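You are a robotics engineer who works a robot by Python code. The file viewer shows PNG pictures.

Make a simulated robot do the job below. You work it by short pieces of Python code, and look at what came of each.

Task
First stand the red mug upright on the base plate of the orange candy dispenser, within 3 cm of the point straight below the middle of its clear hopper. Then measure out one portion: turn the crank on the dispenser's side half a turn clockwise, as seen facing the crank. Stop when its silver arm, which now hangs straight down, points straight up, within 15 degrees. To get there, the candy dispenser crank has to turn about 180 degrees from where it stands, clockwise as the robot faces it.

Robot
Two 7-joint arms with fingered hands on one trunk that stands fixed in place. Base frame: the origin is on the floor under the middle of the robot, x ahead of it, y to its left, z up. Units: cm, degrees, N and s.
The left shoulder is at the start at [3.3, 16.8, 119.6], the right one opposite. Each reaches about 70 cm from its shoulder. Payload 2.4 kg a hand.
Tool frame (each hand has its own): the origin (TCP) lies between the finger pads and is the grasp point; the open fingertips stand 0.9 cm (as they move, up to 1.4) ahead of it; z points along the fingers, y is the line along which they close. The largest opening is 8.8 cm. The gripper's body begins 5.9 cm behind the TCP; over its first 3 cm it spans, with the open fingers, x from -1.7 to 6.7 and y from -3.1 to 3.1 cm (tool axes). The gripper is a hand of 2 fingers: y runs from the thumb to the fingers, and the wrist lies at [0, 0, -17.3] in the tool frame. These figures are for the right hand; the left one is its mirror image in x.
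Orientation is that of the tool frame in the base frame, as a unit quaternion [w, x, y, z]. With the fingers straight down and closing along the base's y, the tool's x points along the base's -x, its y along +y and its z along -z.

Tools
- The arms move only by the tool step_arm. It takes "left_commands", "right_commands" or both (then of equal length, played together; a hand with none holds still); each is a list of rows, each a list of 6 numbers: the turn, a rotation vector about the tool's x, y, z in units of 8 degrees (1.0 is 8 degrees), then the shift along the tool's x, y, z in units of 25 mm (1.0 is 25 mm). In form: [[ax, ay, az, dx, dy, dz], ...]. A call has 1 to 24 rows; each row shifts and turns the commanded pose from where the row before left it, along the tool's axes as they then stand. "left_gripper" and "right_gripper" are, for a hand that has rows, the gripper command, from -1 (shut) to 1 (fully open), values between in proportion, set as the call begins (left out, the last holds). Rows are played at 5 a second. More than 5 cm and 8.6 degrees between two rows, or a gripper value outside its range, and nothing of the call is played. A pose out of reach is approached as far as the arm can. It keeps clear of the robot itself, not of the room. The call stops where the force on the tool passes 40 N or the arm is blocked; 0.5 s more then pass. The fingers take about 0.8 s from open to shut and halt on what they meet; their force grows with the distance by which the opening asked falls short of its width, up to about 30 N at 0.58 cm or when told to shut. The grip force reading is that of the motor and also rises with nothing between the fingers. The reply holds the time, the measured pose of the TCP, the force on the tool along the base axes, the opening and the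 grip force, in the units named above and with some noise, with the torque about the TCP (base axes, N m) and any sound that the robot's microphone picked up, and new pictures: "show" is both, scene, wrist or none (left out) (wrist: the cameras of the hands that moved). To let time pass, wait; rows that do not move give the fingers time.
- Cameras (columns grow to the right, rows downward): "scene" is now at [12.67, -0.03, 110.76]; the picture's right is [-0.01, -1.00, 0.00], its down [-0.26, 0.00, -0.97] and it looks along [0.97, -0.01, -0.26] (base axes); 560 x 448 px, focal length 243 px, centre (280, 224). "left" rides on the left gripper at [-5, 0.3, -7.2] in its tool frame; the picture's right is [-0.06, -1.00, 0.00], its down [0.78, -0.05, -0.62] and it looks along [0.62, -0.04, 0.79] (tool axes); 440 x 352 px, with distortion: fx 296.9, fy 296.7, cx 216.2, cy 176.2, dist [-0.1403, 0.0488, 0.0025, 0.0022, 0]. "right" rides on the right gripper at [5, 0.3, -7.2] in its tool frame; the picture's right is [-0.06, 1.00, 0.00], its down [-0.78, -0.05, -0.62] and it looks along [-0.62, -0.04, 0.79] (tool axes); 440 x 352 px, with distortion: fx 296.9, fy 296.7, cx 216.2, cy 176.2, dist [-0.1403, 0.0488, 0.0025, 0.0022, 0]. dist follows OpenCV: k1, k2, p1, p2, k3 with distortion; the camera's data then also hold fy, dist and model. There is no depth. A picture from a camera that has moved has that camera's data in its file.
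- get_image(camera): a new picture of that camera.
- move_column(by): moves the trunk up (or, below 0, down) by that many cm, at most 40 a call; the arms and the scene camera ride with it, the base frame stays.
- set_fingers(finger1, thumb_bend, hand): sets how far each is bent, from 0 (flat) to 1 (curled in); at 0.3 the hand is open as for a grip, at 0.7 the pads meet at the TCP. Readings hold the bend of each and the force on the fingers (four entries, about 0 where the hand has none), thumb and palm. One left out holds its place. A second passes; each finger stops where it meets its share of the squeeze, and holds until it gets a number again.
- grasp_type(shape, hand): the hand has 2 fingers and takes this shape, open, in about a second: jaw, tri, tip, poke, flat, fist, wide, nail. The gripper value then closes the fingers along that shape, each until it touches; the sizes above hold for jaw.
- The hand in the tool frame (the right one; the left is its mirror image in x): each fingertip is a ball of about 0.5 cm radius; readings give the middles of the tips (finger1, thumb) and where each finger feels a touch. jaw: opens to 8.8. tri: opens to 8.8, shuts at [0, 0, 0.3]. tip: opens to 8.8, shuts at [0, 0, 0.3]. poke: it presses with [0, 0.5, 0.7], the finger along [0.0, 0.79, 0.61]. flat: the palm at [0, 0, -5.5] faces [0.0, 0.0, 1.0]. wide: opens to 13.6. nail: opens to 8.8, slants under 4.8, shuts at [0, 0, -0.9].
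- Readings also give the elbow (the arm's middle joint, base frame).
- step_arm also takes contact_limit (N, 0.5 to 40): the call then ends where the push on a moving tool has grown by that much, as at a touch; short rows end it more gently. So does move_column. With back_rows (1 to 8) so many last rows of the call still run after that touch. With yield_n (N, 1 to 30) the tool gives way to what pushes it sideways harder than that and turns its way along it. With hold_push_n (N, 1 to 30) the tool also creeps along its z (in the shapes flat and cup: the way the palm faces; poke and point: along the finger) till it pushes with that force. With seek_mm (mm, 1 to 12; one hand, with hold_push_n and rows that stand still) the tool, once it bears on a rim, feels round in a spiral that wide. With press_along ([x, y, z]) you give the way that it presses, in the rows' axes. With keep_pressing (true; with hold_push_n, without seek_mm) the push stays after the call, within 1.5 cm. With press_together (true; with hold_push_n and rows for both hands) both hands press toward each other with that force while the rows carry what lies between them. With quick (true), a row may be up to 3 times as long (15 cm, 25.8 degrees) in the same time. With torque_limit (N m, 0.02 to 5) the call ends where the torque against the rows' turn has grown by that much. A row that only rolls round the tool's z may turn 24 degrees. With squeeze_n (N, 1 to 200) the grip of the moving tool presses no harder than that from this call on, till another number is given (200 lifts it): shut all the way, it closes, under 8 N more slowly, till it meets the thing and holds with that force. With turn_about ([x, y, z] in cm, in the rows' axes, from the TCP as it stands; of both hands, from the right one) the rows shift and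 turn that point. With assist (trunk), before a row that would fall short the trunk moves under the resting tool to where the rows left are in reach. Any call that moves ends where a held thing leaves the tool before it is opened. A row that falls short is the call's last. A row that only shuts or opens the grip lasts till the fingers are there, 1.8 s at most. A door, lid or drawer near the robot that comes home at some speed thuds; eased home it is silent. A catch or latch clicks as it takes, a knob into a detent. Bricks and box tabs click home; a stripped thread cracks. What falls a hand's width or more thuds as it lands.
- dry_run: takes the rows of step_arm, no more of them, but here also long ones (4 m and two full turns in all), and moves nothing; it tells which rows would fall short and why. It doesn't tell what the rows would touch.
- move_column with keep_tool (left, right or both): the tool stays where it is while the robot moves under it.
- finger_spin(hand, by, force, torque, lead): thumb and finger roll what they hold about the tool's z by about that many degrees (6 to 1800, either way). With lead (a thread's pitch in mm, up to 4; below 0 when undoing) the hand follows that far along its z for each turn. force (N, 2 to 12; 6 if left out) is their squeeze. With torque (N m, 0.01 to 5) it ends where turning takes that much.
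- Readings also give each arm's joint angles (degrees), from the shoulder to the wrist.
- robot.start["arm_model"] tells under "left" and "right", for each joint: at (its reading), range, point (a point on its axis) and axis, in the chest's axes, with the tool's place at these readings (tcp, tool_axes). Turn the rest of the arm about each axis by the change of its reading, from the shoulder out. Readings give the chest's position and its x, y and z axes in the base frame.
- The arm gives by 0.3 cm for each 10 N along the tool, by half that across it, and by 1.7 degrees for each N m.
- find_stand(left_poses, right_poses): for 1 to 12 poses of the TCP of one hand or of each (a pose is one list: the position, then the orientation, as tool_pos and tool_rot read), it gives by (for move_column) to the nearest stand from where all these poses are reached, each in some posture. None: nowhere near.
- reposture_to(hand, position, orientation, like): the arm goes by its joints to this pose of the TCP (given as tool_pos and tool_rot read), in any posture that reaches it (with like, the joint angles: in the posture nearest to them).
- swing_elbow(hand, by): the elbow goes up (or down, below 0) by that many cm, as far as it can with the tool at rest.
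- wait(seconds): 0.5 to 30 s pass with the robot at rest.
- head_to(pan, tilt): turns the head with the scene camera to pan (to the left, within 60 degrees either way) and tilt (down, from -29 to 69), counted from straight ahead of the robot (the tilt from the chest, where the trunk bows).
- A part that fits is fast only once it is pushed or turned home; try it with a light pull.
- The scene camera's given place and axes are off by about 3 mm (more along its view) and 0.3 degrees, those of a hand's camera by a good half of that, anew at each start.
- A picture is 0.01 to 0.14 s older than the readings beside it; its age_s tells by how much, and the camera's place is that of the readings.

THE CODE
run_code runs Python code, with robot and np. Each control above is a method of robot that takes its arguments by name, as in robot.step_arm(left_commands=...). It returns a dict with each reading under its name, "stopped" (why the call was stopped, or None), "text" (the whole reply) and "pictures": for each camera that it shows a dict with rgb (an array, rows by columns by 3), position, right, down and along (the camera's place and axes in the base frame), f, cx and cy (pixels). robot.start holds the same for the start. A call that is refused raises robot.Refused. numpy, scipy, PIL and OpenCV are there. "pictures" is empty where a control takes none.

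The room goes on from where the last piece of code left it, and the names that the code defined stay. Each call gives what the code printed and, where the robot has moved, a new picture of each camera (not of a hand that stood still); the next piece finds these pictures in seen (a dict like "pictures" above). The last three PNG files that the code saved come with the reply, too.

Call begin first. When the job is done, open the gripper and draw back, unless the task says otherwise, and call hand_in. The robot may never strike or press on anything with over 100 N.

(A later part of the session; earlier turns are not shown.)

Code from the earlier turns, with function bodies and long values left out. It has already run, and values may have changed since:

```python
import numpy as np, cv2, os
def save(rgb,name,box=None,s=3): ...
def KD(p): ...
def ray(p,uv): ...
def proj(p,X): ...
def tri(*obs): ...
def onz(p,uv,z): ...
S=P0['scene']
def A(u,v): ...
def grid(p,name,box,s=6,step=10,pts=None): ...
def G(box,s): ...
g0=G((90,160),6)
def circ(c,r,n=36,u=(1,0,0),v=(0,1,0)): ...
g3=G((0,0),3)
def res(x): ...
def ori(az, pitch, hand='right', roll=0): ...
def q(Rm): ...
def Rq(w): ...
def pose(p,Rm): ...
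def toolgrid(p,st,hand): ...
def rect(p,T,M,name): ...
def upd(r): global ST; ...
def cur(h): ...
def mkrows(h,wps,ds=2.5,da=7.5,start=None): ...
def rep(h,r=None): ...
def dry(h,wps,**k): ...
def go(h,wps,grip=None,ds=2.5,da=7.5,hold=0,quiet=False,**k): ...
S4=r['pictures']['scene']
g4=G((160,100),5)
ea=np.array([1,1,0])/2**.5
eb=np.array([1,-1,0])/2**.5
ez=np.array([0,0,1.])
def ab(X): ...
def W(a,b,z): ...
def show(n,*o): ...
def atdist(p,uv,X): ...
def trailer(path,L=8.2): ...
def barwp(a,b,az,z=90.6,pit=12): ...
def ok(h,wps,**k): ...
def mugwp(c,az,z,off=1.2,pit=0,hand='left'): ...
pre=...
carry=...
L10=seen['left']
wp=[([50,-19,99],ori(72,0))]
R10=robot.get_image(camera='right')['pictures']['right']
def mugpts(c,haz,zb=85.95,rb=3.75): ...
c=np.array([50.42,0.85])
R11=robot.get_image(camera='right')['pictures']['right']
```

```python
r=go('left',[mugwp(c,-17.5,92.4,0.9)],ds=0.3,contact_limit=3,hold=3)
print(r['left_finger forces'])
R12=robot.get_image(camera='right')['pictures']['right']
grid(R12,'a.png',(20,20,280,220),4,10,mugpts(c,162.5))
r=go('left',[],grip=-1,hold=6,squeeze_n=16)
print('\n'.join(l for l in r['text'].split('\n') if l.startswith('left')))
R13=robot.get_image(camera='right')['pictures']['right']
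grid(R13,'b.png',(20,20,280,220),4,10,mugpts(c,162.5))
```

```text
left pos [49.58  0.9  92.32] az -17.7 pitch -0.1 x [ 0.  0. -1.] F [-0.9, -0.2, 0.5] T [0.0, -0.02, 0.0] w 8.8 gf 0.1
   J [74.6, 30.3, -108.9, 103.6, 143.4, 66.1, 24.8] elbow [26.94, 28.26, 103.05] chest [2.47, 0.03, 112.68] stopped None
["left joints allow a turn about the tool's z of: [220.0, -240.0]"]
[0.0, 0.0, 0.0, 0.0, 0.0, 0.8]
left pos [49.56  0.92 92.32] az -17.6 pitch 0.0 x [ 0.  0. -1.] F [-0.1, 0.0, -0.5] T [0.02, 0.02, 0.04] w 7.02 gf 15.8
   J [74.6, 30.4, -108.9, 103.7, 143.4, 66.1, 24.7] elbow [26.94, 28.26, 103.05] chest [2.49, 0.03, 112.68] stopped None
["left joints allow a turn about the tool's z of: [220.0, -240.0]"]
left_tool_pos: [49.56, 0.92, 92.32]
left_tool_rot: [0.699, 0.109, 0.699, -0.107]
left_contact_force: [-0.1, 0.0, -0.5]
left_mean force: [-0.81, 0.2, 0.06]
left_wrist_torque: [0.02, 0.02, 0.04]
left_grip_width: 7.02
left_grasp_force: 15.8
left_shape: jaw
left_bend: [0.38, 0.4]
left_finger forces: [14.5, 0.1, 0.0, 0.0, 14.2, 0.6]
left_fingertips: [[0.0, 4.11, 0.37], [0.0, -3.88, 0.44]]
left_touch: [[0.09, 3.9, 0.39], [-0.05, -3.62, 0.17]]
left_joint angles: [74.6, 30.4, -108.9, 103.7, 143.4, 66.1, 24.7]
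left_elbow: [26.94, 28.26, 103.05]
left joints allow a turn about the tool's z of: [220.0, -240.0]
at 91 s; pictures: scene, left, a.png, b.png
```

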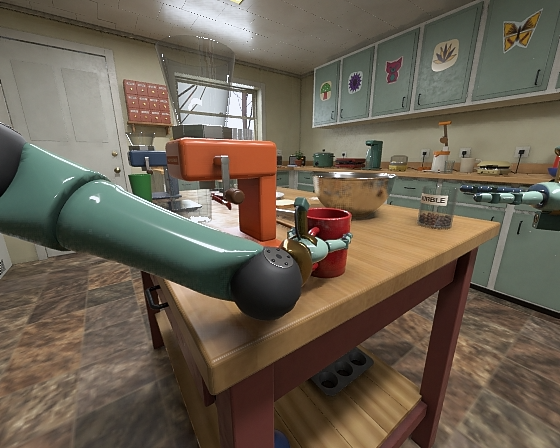

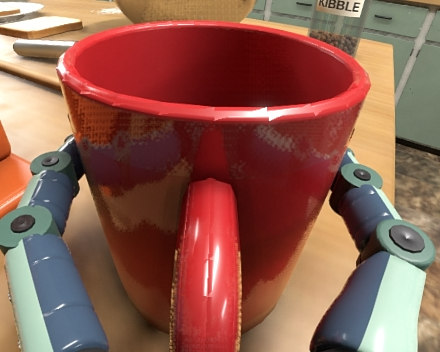

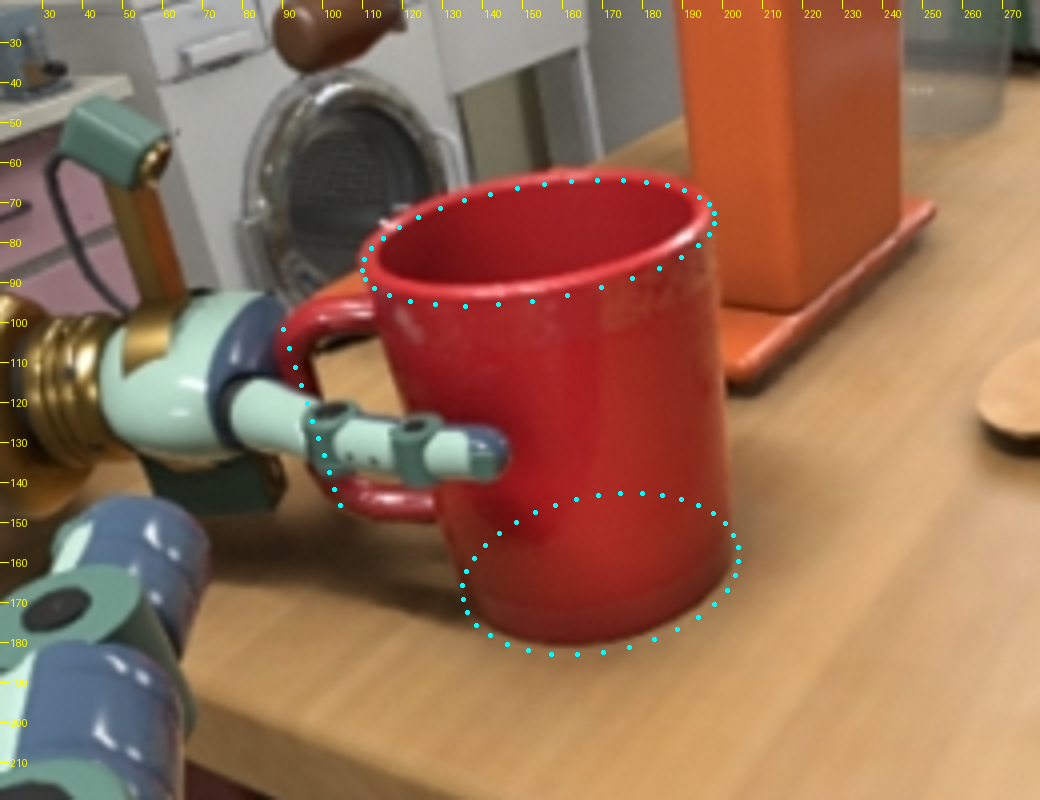

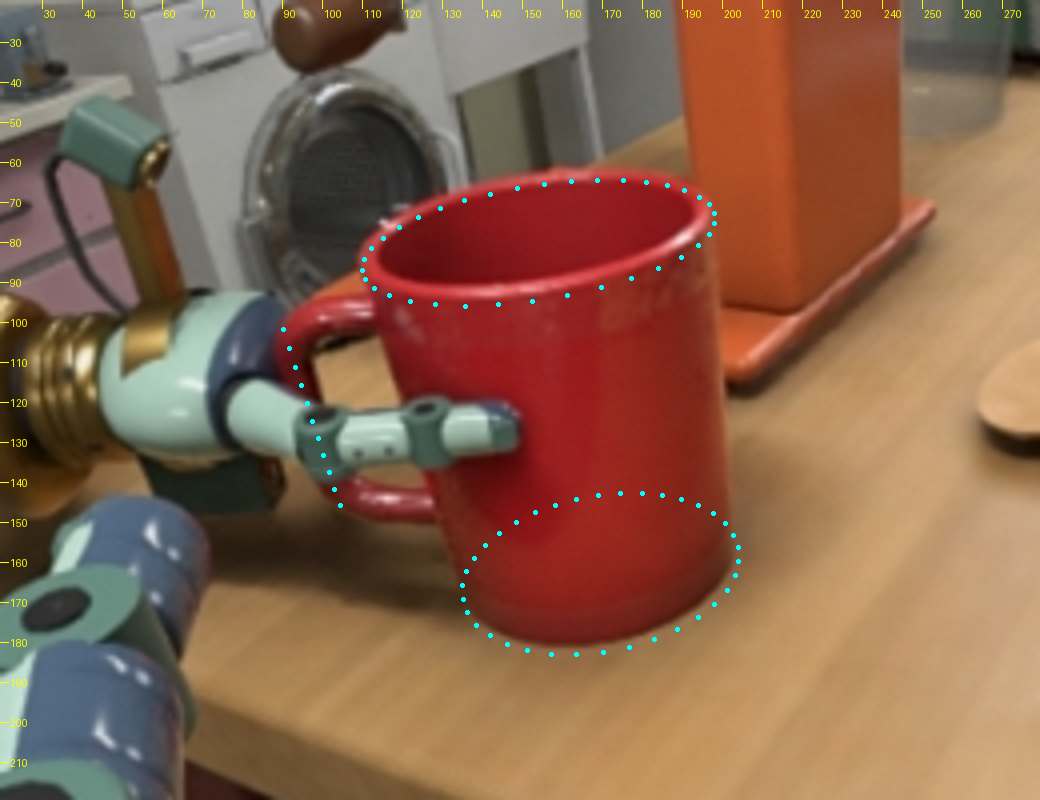

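```python
p,Q=cur('left');pg=p.copy()
r=go('left',[(p+[0,0,1.0],Q)],ds=0.3,hold=4,squeeze_n=20)
print(r.get('left_mean force'),r['left_finger forces'],r.get('left_touch'))
if r['left_grip_width']>6.5:
    r=go('left',[(p+[0,0,2.3],Q)],ds=0.4,hold=5)
    print(r.get('left_mean force'),r['left_finger forces'],r.get('left_touch'))
R14=robot.get_image(camera='right')['pictures']['right']
grid(R14,'b.png',(20,0,280,200),4,10,mugpts([50.52,1.0],162.5,85.95+r['left_tool_pos'][2]-pg[2]))
```

```text
left pos [49.54  1.16 93.25] az -17.7 pitch 0.0 x [ 0.  0. -1.] F [-0.8, 0.1, -3.0] T [-0.01, -0.01, 0.0] w 6.86 gf 19.9
   J [76.7, 31.0, -109.6, 105.6, 145.1, 66.7, 24.3] elbow [27.1, 28.25, 104.17] chest [2.52, 0.03, 112.7] stopped None
["left joints allow a turn about the tool's z of: [220.0, -240.0]"]
[-0.08, 0.24, -3.01] [18.9, 0.1, 0.0, 0.0, 19.0, 0.6] [[0.03, 3.87, 0.43], [-0.07, -3.65, 0.08]]
left pos [49.52  0.78 94.72] az -17.0 pitch 0.1 x [-0.  0. -1.] F [-0.9, -0.1, -2.9] T [0.0, -0.01, 0.0] w 6.86 gf 19.9
   J [78.1, 31.1, -108.3, 107.6, 147.9, 67.5, 21.8] elbow [27.48, 28.55, 104.55] chest [2.57, -0.06, 112.67] stopped None
["left joints allow a turn about the tool's z of: [220.0, -240.0]"]
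[-0.08, -0.09, -2.77] [18.9, 0.0, 0.0, 0.0, 19.0, 0.6] [[0.0, 3.96, 0.4], [0.01, -3.66, 0.15]]
at 95 s; pictures: scene, left, b.png
```

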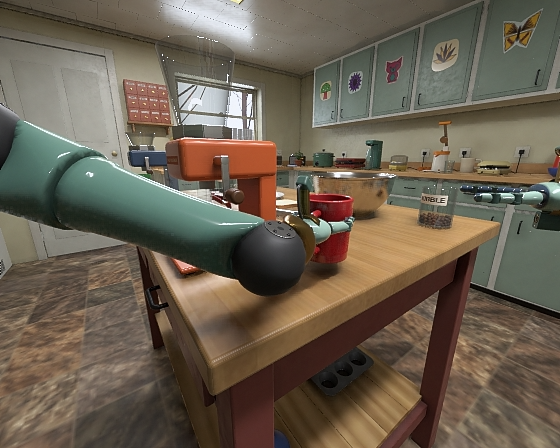

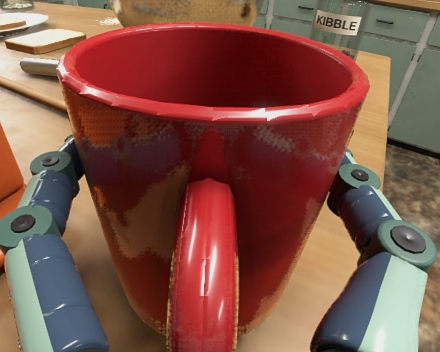

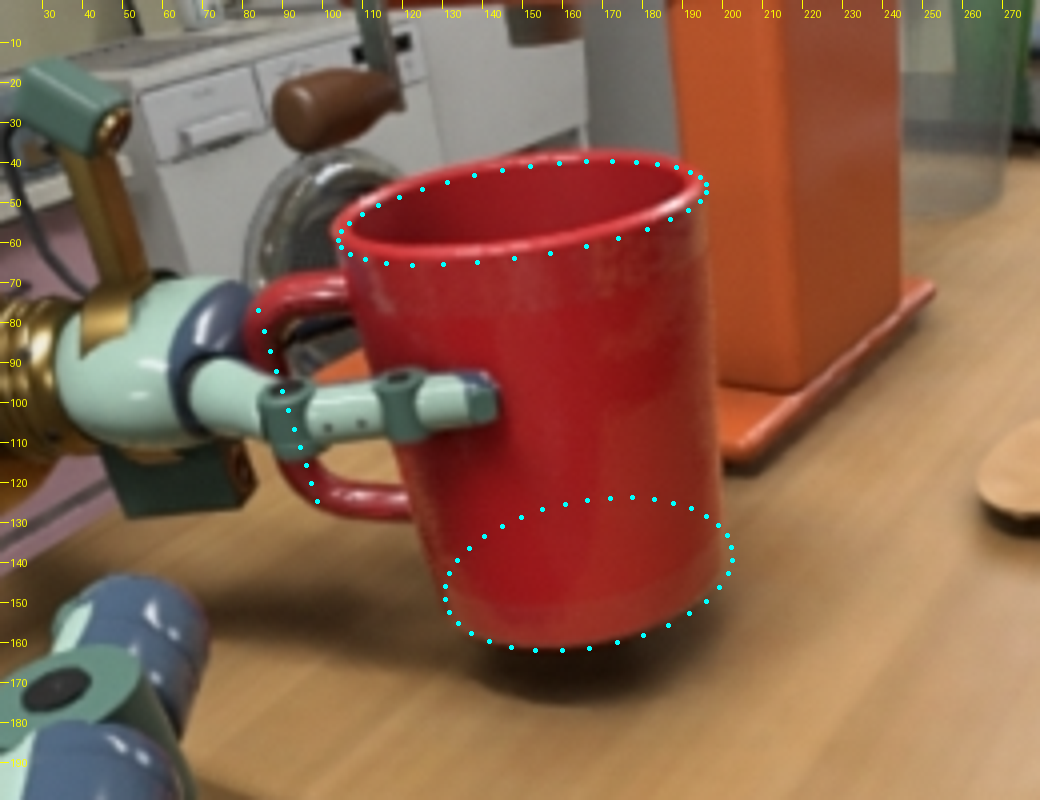

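```python
def mw(a,b,az,z): return mugwp(W(a,b,0),az,z,1.0)
wp=[mw(35.8,30,-18,93.5),mw(35.5,21,-20,93.5),mw(36.5,16.6,-22,93.8),mw(40.5,16.4,-25,94.7)]
if ok('left',wp+[mw(50,16.6,-30,94.7),mw(53.9,22.6,-30,94.7)]):
    r=go('left',wp,ds=0.9,da=3,hold=3,contact_limit=5)
    print(r.get('left_mean force'),r['left_finger forces'],r.get('left_touch'))
r=upd(robot.head_to(pan=20,tilt=12))
R15=robot.get_image(camera='right')['pictures']['right']
save(R15['rgb'],'a.png',(0,0,300,200),3.5)
```

```text
dry left 18 every row is in reach
left fingertips at the last pose, as now bent (base frame): [[55.7, 26.0, 94.6], [51.7, 19.3, 94.6]]
left pos [39.37 17.64 94.47] az -25.0 pitch 0.1 x [-0.  0. -1.] F [1.1, 1.0, -2.3] T [0.03, 0.04, -0.01] w 6.85 gf 19.9
   J [78.1, 76.0, -118.8, 128.7, 112.4, 47.8, 43.3] elbow [12.34, 42.5, 108.45] chest [2.45, 0.02, 112.6] stopped None
["left joints allow a turn about the tool's z of: [220.0, -130.0]"]
[0.34, 0.06, -2.87] [18.9, 0.0, 0.0, 0.1, 18.9, 0.7] [[0.01, 3.93, 0.39], [-0.01, -3.61, 0.1]]
at 107 s; pictures: scene, right, left, a.png
```

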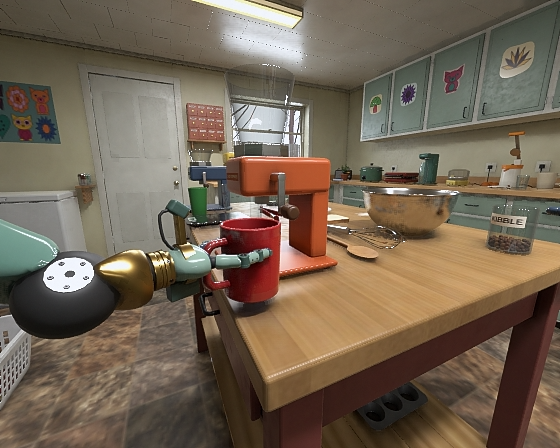

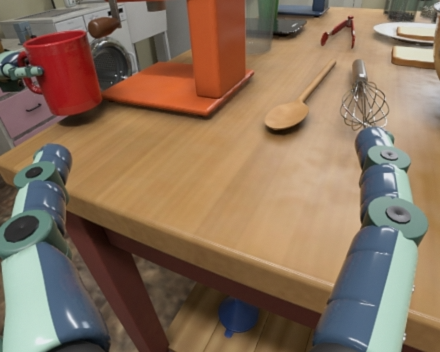

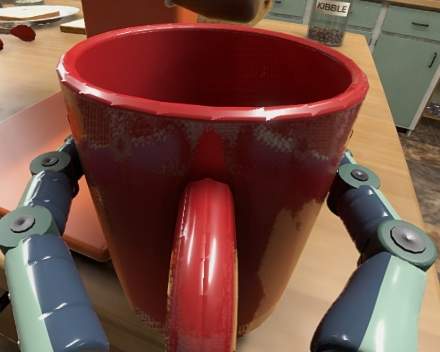

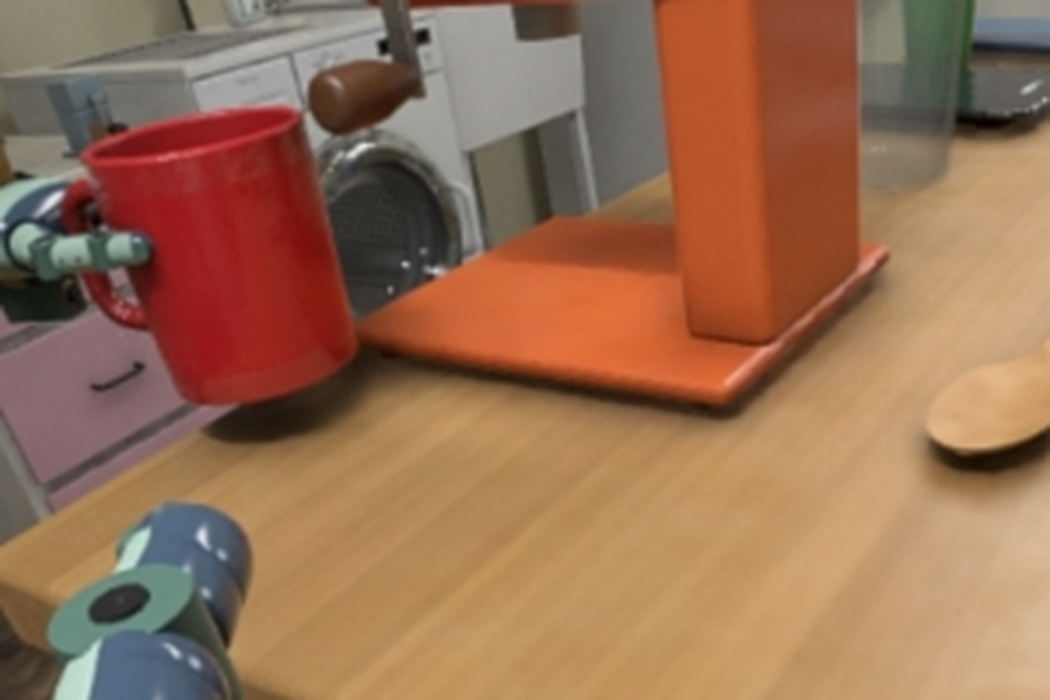

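```python
wp=[mw(41,16.4,-25,94.9),mw(47,16.5,-28,94.9),mw(52,16.8,-32,94.9)]
r=go('left',wp,ds=0.7,da=3,hold=3,contact_limit=3)
print(r.get('left_mean force'),r['left_finger forces'])
wp=[([48,-12,99],ori(66,-5)),(W(33,29,97),ori(55,-12))]
if ok('right',wp): r=go('right',wp,ds=2,da=6,hold=2)
R16=robot.get_image(camera='right')['pictures']['right']
save(R16['rgb'],'a.png',(0,0,360,240),3)
```

```text
left pos [47.74 25.28 94.9 ] az -32.1 pitch 0.0 x [-0. -0. -1.] F [-0.9, 0.2, -3.1] T [0.01, 0.0, 0.0] w 6.84 gf 19.9
   J [85.3, 73.1, -117.4, 98.8, 75.9, 35.6, 93.7] elbow [13.98, 42.11, 110.09] chest [2.49, 0.19, 112.85] stopped None
["left joints allow a turn about the tool's z of: [270.0, -80.0]"]
[-0.2, 0.05, -3.02] [19.0, 0.0, 0.0, 0.0, 19.1, 0.6]
dry right 10 every row is in reach
right fingertips at the last pose, as now bent (base frame): [[48.0, 0.3, 96.9], [39.9, 6.0, 96.9]]
right pos [43.59  2.85 96.77] az 55.1 pitch -12.1 x [-0.12 -0.17  0.98] F [-0.2, -0.7, 0.3] T [-0.04, -0.01, 0.06] w 8.75 gf 0.0
   J [12.2, 2.0, -13.3, 105.5, 86.3, -39.9, 19.9] elbow [10.33, -16.96, 86.15] chest [2.5, 0.15, 112.96] stopped None
["right joints allow a turn about the tool's z of: [150.0, -190.0]"]
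at 116 s; pictures: scene, right, left, a.png
```

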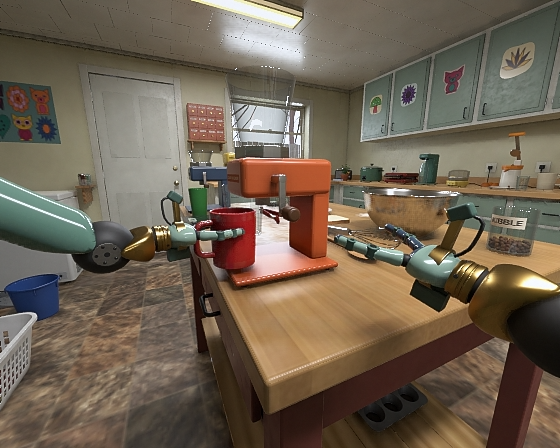

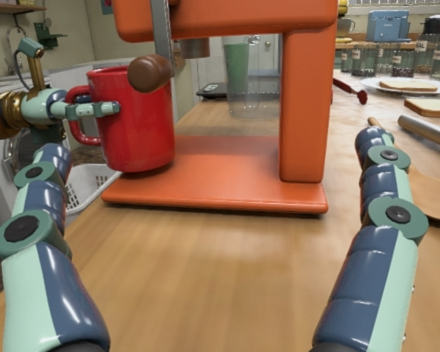

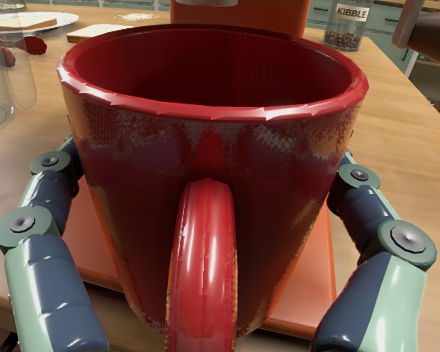

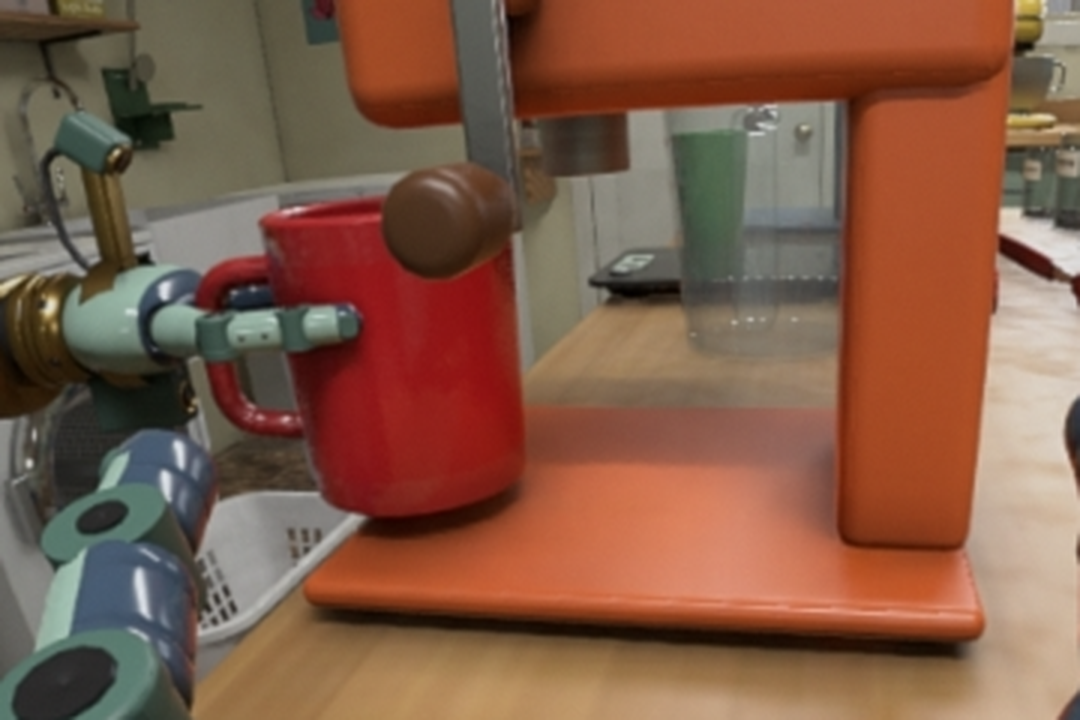

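```python
sp=show('spout',(R16,g3(583,170)),(S4,g4(510,611)),(R14,G((20,0),4)(547,41)),(S,g0(380,432)))
wp=[mw(53,18.5,-34,94.6),mw(53.9,22.7,-35,94.6)]
r=go('left',wp,ds=0.5,da=3,hold=3,contact_limit=2.5)
print(r.get('left_mean force'),r['left_finger forces'])
R17=robot.get_image(camera='right')['pictures']['right']
save(R17['rgb'],'a.png',(0,0,360,240),3)
```

```text
spout [54.3  22.29 98.42] ab [54.16 22.63 98.42] [0.13, 0.04, 0.07, 0.08]
left pos [53.26 22.81 94.69] az -35.2 pitch -0.1 x [ 0.  0. -1.] F [0.0, -0.6, -3.6] T [0.0, 0.03, -0.01] w 6.84 gf 20.0
   J [89.0, 60.1, -120.6, 85.1, 74.3, 37.1, 102.3] elbow [19.07, 39.25, 109.31] chest [2.51, 0.16, 112.47] stopped None
["left joints allow a turn about the tool's z of: [360.0, -70.0]"]
[-0.39, 0.24, -2.71] [18.9, 0.1, 0.0, 0.1, 19.0, 0.5]
at 120 s; pictures: scene, left, a.png
```

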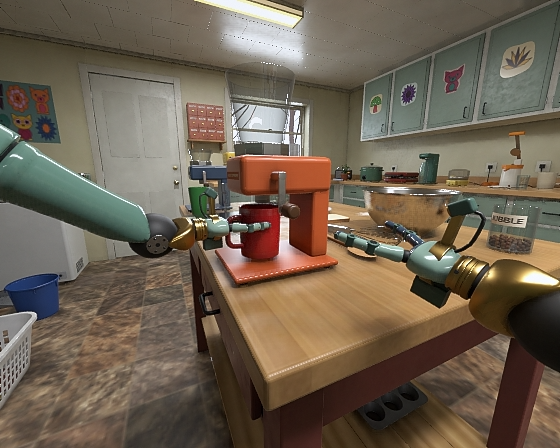

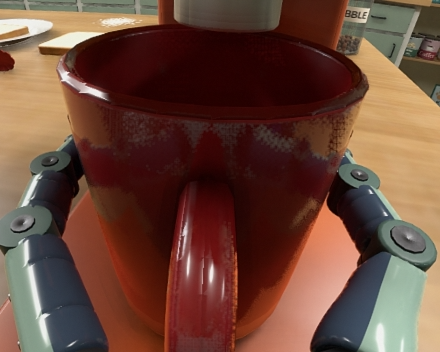

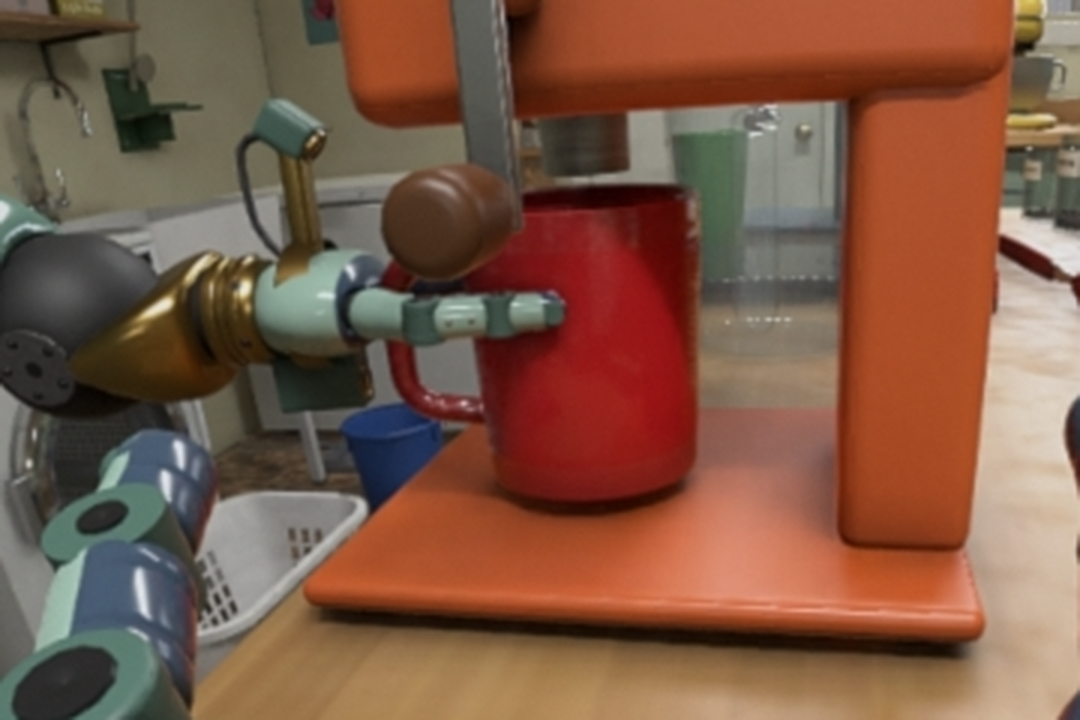

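```python
p,Q=cur('left')
r=go('left',[(p+[0,0,-1.3],Q)],ds=0.12,contact_limit=3)
r=upd(robot.wait(seconds=1));rep('left');print(r.get('left_mean force'))
R17=robot.get_image(camera='right')['pictures']['right']
save(R17['rgb'],'a.png',(0,0,360,240),3)
```

```text
left pos [53.43 22.8  93.89] az -35.1 pitch -0.2 x [ 0. -0. -1.] F [0.1, -1.0, -1.5] T [0.02, -0.01, 0.0] w 6.81 gf 20.6
   J [87.6, 59.1, -120.3, 83.8, 74.3, 38.0, 102.3] elbow [19.88, 38.81, 108.94] chest [2.5, 0.14, 112.47] stopped stopped in row 9 (left hand): the force on the tool changed by as much as was asked; the commanded pose now lies on the row's line, as far along as the tool got
["left joints allow a turn about the tool's z of: [360.0, -70.0]", "stopped in row 9 (left hand): the force on the tool changed by as much as was asked; the commanded pose now lies on the row's line, as far along as the tool got"]
left pos [53.42 22.82 93.9 ] az -35.2 pitch -0.1 x [ 0.  0. -1.] F [-0.4, -0.9, -2.5] T [-0.04, -0.02, 0.02] w 6.81 gf 19.8
   J [87.6, 59.1, -120.3, 83.8, 74.3, 38.0, 102.3] elbow [19.88, 38.81, 108.94] chest [2.5, 0.14, 112.47] stopped None
[0.35, -0.63, -1.53]
at 123 s; pictures: scene, left, a.png
```

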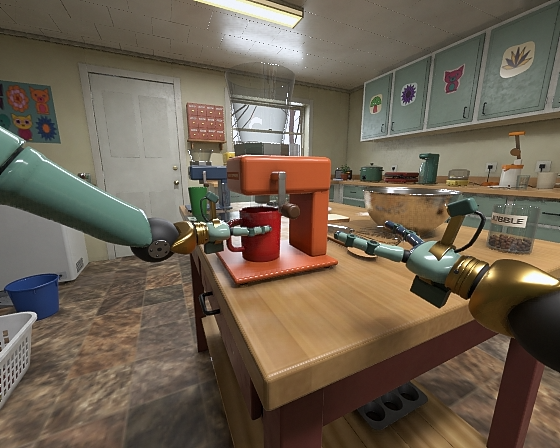

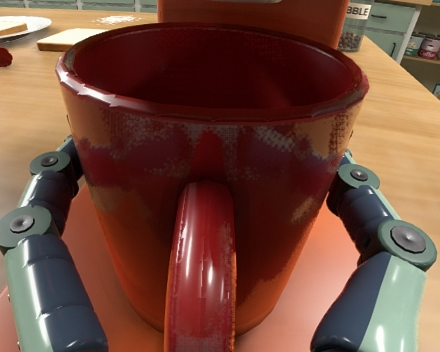

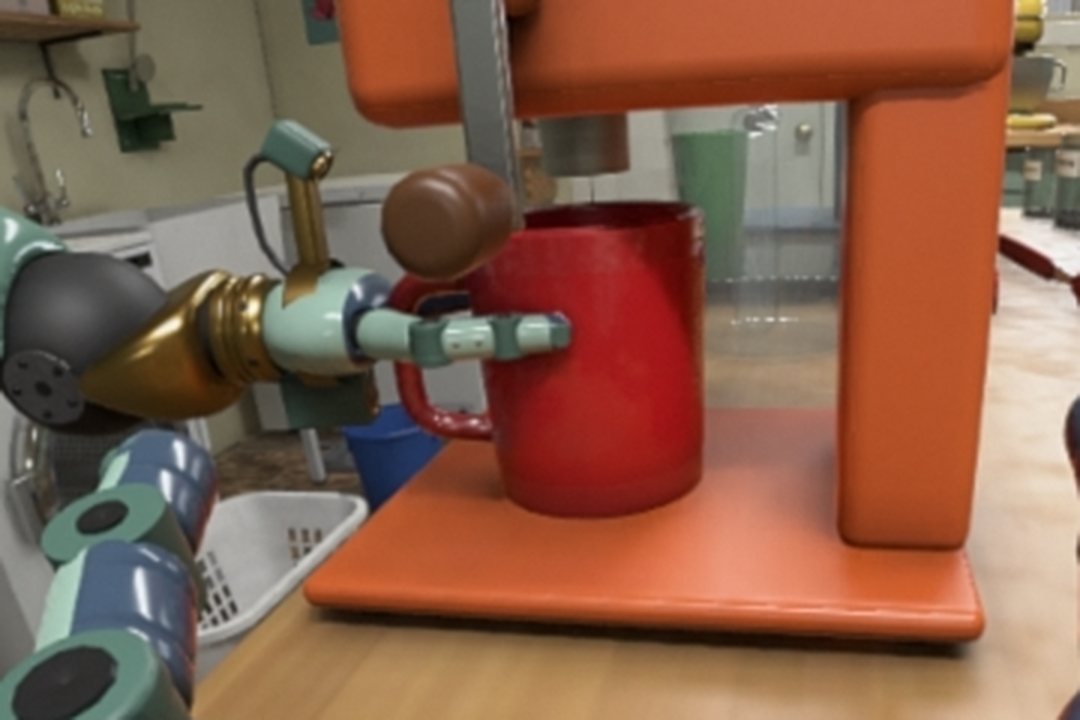

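```python
r=go('left',[],grip=1,hold=6)
p,Q=cur('left');z=Q.as_matrix()[:,2]
r=go('left',[(p-11*z,Q)],ds=0.9,contact_limit=3)
R18=robot.get_image(camera='right')['pictures']['right']
grid(R18,'a.png',(0,0,360,240),3,20,mugpts([54.25,22.25],145,87.55))
```

```text
left pos [53.4  22.83 93.93] az -35.2 pitch -0.1 x [ 0.  0. -1.] F [-0.7, -0.5, 0.0] T [0.0, 0.0, -0.01] w 8.81 gf 0.1
   J [87.7, 59.2, -120.3, 83.8, 74.3, 37.9, 102.3] elbow [19.88, 38.81, 108.94] chest [2.46, 0.14, 112.47] stopped None
["left joints allow a turn about the tool's z of: [360.0, -70.0]"]
left pos [44.41 28.84 93.95] az -35.3 pitch -0.2 x [ 0. -0. -1.] F [0.0, 0.5, 0.3] T [-0.05, -0.01, 0.01] w 8.81 gf 0.0
   J [88.8, 79.4, -123.8, 97.0, 60.5, 41.7, 106.9] elbow [11.05, 43.18, 110.22] chest [2.42, 0.11, 112.47] stopped None
["left joints allow a turn about the tool's z of: [280.0, -70.0]"]
at 130 s; pictures: scene, left, a.png
```

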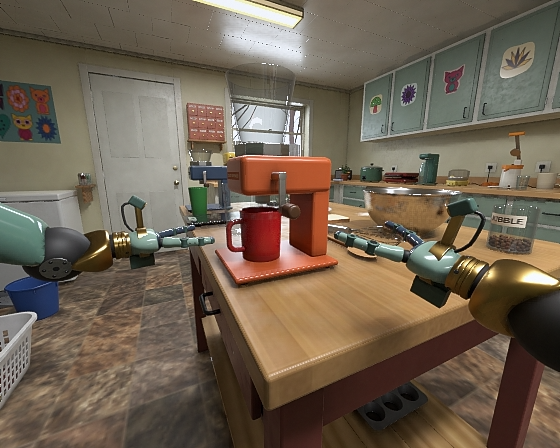

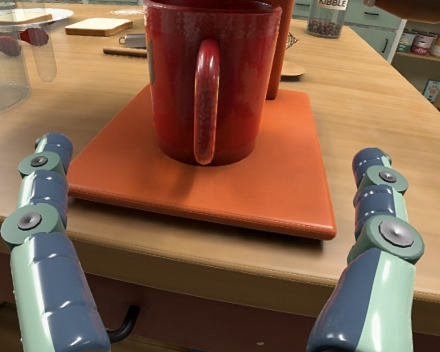

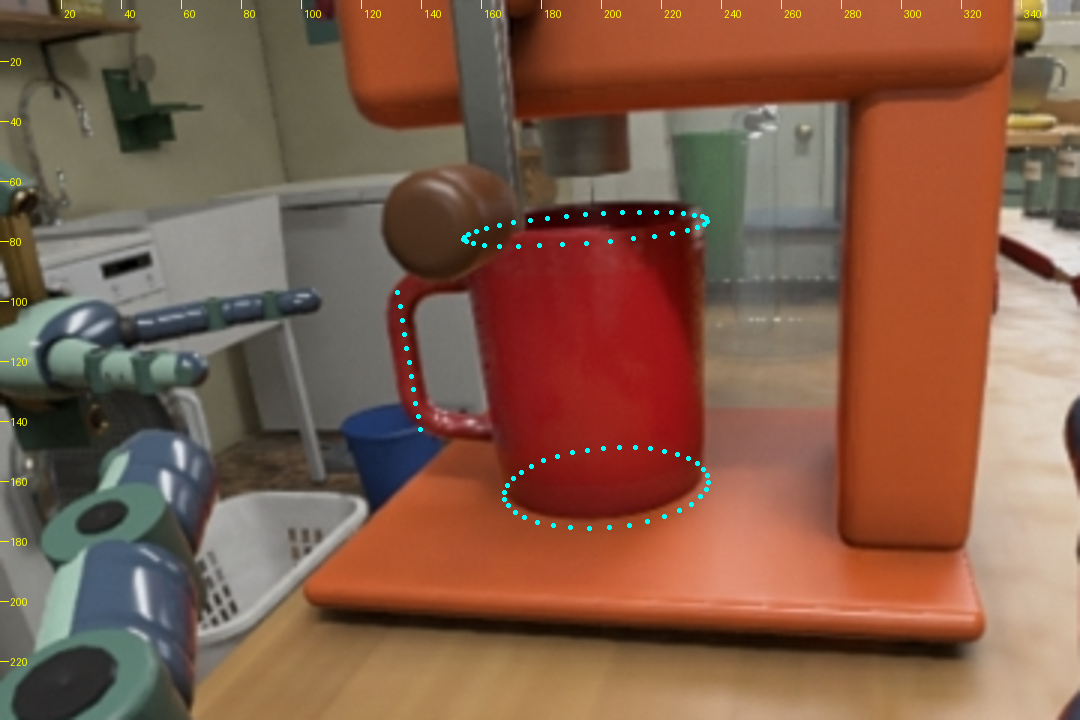

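```python
wp=[(W(50,4,95),ori(-38,0,'left')),(W(45,2,101),ori(-42,-12,'left'))]
if ok('left',wp): r=go('left',wp,ds=1.5,da=5)
CB,CZ,CR=22.8,103.5,5.1
def crank(th,a=42.6,r0=-180,pit=0):
    t=np.radians(th)
    return (W(a,CB-CR*np.sin(t),CZ-CR*np.cos(t)),ori(45,pit,'right',r0+th))
pre=[(W(35,24,98.4),ori(45,0,'right',0)),(W(35,22.8,98.4),ori(45,0,'right',-90)),crank(0,35)]
dry('right',pre,da=20)
dry('right',pre+[crank(0)]+[crank(t) for t in range(20,181,20)],da=45,ds=8)
```

```text
dry left 7 every row is in reach
left fingertips at the last pose, as now bent (base frame): [[36.8, 33.9, 101.1], [30.1, 26.6, 101.0]]
left pos [ 33.2   30.81 100.97] az -41.8 pitch -11.7 x [ 0.15 -0.13 -0.98] F [-0.6, -0.5, 0.1] T [-0.05, 0.0, 0.01] w 8.81 gf 0.1
   J [89.4, 104.5, -119.4, 112.8, 38.3, 52.6, 121.7] elbow [-0.54, 43.51, 111.59] chest [2.34, 0.13, 112.47] stopped None
["left joints allow a turn about the tool's z of: [360.0, -50.0]"]
dry right 13 every row is in reach
right fingertips at the last pose, as now bent (base frame): [[37.6, 12.2, 98.4], [44.6, 5.3, 98.4]]
dry right 15 every row is in reach
right fingertips at the last pose, as now bent (base frame): [[49.9, 10.7, 108.6], [42.9, 17.7, 108.6]]
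at 132 s; pictures: scene, left
```

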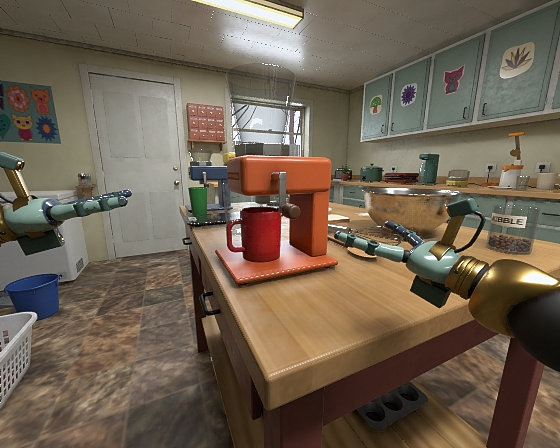

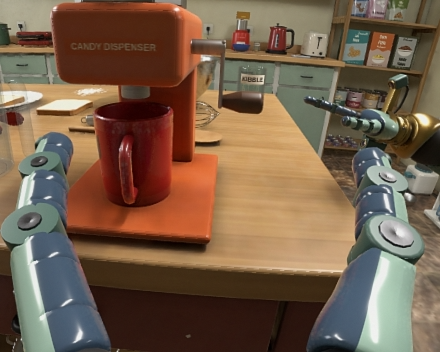

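```python
L19=seen['left']
r=go('right',[(W(33,22.8,102),ori(45,-5))],ds=1.5,da=5,hold=2)
R19=robot.get_image(camera='right')['pictures']['right']
wp=[(W(35,22.8,99),ori(45,0,'right',-90)),crank(0,36)]
if ok('right',wp): r=go('right',wp,ds=1.5,da=8,grip=0,hold=2)
R20=robot.get_image(camera='right')['pictures']['right']
def crankpts(th=0):
    k=crank(th)[0]-42.6*ea
    return np.vstack([circ(k+41.9*ea,1.05,16,eb,ez),[k+41.7*ea,k+45.5*ea,W(45.5,CB,CZ)],circ(W(45.5,CB,CZ),0.6,8,eb,ez)])
grid(R19,'a.png',(130,0,310,200),5,10,crankpts())
grid(R20,'b.png',(130,0,310,250),4,10,crankpts())
grid(L19,'c.png',(160,20,290,130),8,10,crankpts())
```

```text
right pos [ 39.43   7.03 102.01] az 45.1 pitch -4.8 x [-0.06 -0.06  1.  ] F [0.0, -0.5, 0.6] T [-0.04, 0.0, -0.01] w 8.75 gf 0.0
   J [8.3, -5.6, -24.4, 127.3, 30.7, -43.2, 64.5] elbow [8.33, -12.84, 85.53] chest [2.34, 0.16, 112.44] stopped None
["right joints allow a turn about the tool's z of: [0.0, -360.0]"]
dry right 20 every row is in reach
right fingertips at the last pose, as now bent (base frame): [[38.4, 13.2, 98.4], [45.4, 6.1, 98.4]]
right pos [41.72  9.55 98.31] az 45.0 pitch -0.1 x [ 0.  0. -1.] F [-0.1, -0.7, -0.8] T [0.0, -0.03, 0.0] w 4.27 gf 0.1
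   J [48.8, 27.0, -71.4, 117.1, -21.5, -35.8, -21.1] elbow [22.24, -26.66, 94.95] chest [2.38, 0.12, 112.52] stopped None
["right joints allow a turn about the tool's z of: [170.0, -230.0]"]
at 141 s; pictures: scene, right, a.png, b.png, c.png
```

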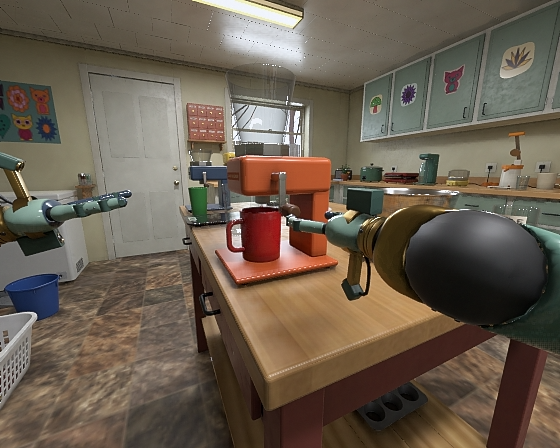

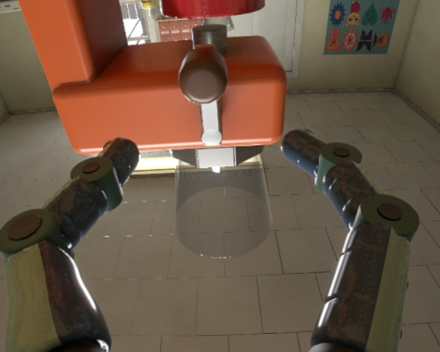

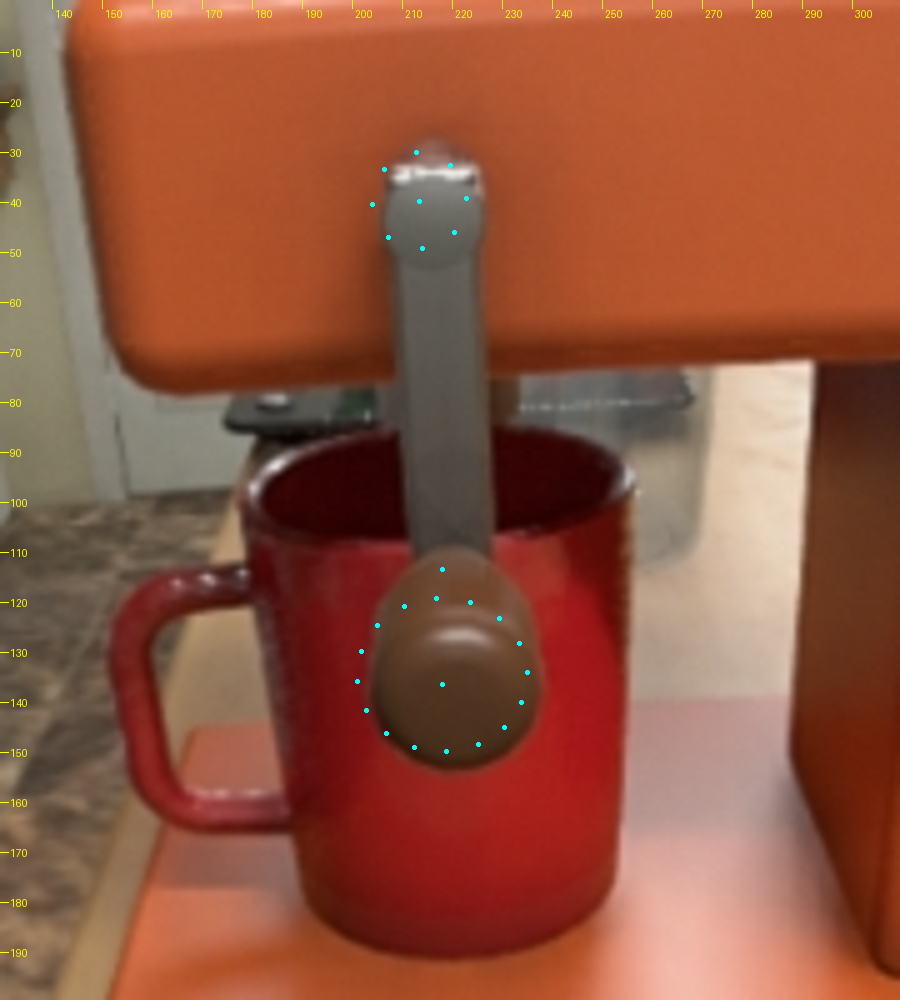

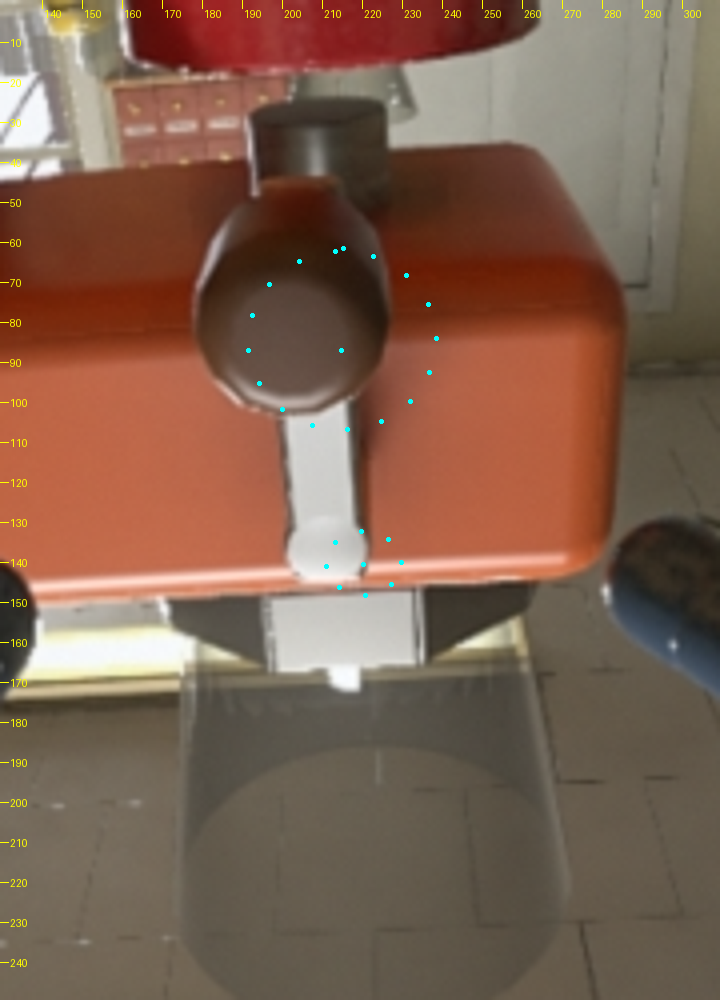

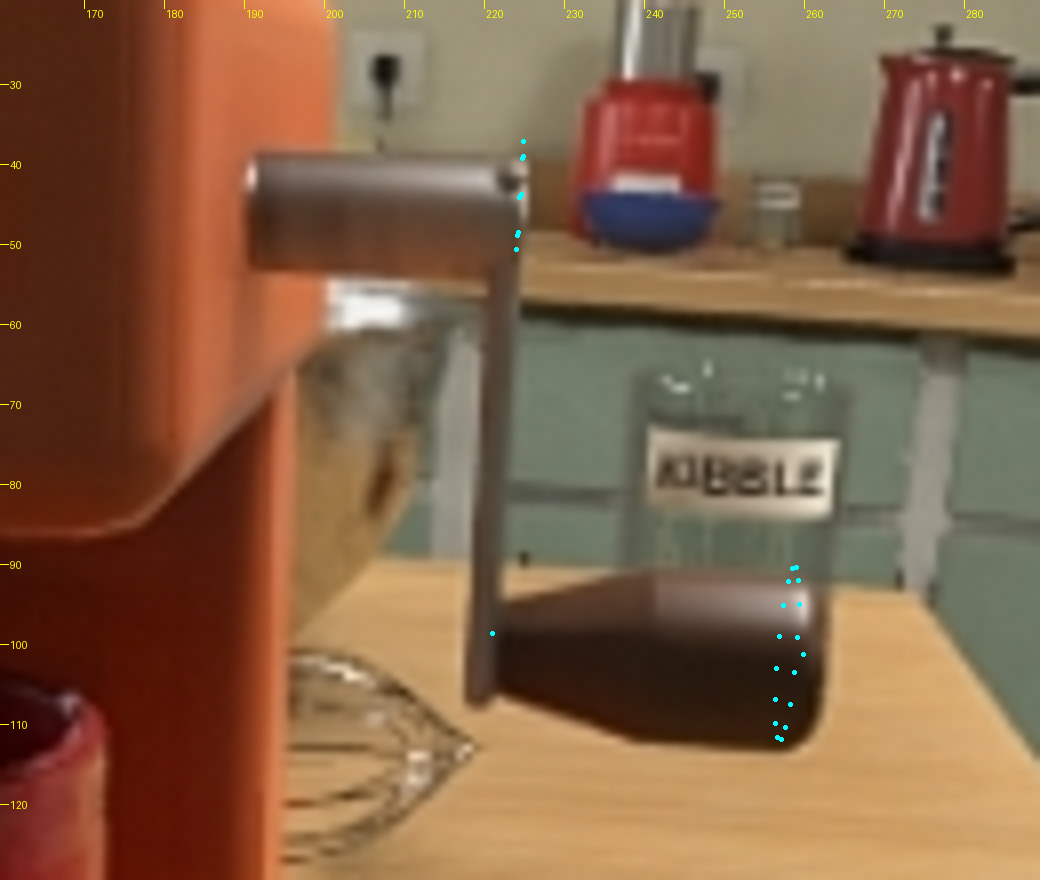

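```python
ga=G((130,0),5);gb=G((130,0),4);gc=G((160,20),8)
show('shaft',(R19,ga(433,220)),(R20,gb(327,549)),(L19,gc(524,213)))
show('knob',(R19,ga(457,695)),(R20,gb(290,340)),(L19,gc(826,662)))
CB,CZ,CR=23.15,103.32,5.05
dry('right',[crank(0,42.5)]+[crank(t,42.5) for t in range(10,191,10)],da=45,ds=8)
r=go('right',[crank(0,39)],ds=1,grip=-0.1)
r=go('right',[crank(0,42.4)],ds=0.5,contact_limit=3,hold=2)
print(ab(cur('right')[0]),r['right_fingertips'])
L21=robot.get_image(camera='left')['pictures']['left']
grid(L21,'c.png',(160,20,340,150),6,10,crankpts())
```

```text
shaft [ 48.54  15.77 103.25] ab [ 45.48  23.17 103.25] [0.21, 0.21, 0.06]
knob [45.68 12.93 98.25] ab [41.44 23.16 98.25] [0.21, 0.21, 0.07]
dry right 20 every row is in reach
right fingertips at the last pose, as now bent (base frame): [[49.1, 11.3, 108.0], [45.3, 15.0, 108.9]]
right pos [44.03 11.12 98.51] az 45.0 pitch -0.1 x [ 0.  0. -1.] F [-0.5, 0.0, 0.1] T [0.03, -0.03, -0.02] w 3.86 gf 0.1
   J [51.3, 22.5, -71.1, 109.8, -20.4, -33.2, -21.0] elbow [23.67, -24.62, 95.36] chest [2.37, 0.04, 112.68] stopped None
["right joints allow a turn about the tool's z of: [170.0, -230.0]"]
right pos [46.19 13.51 98.02] az 44.9 pitch -0.1 x [ 0.  0. -1.] F [-0.6, 0.0, 0.0] T [0.01, -0.01, -0.02] w 3.92 gf 0.1
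   J [52.9, 16.6, -70.9, 100.8, -20.9, -30.2, -20.7] elbow [24.44, -22.19, 95.4] chest [2.37, 0.05, 112.68] stopped None
["right joints allow a turn about the tool's z of: [160.0, -240.0]"]
[42.21 23.11 98.02] [[-0.03, 2.49, 0.36], [0.04, -2.45, 0.31]]
at 144 s; pictures: scene, right, c.png
```

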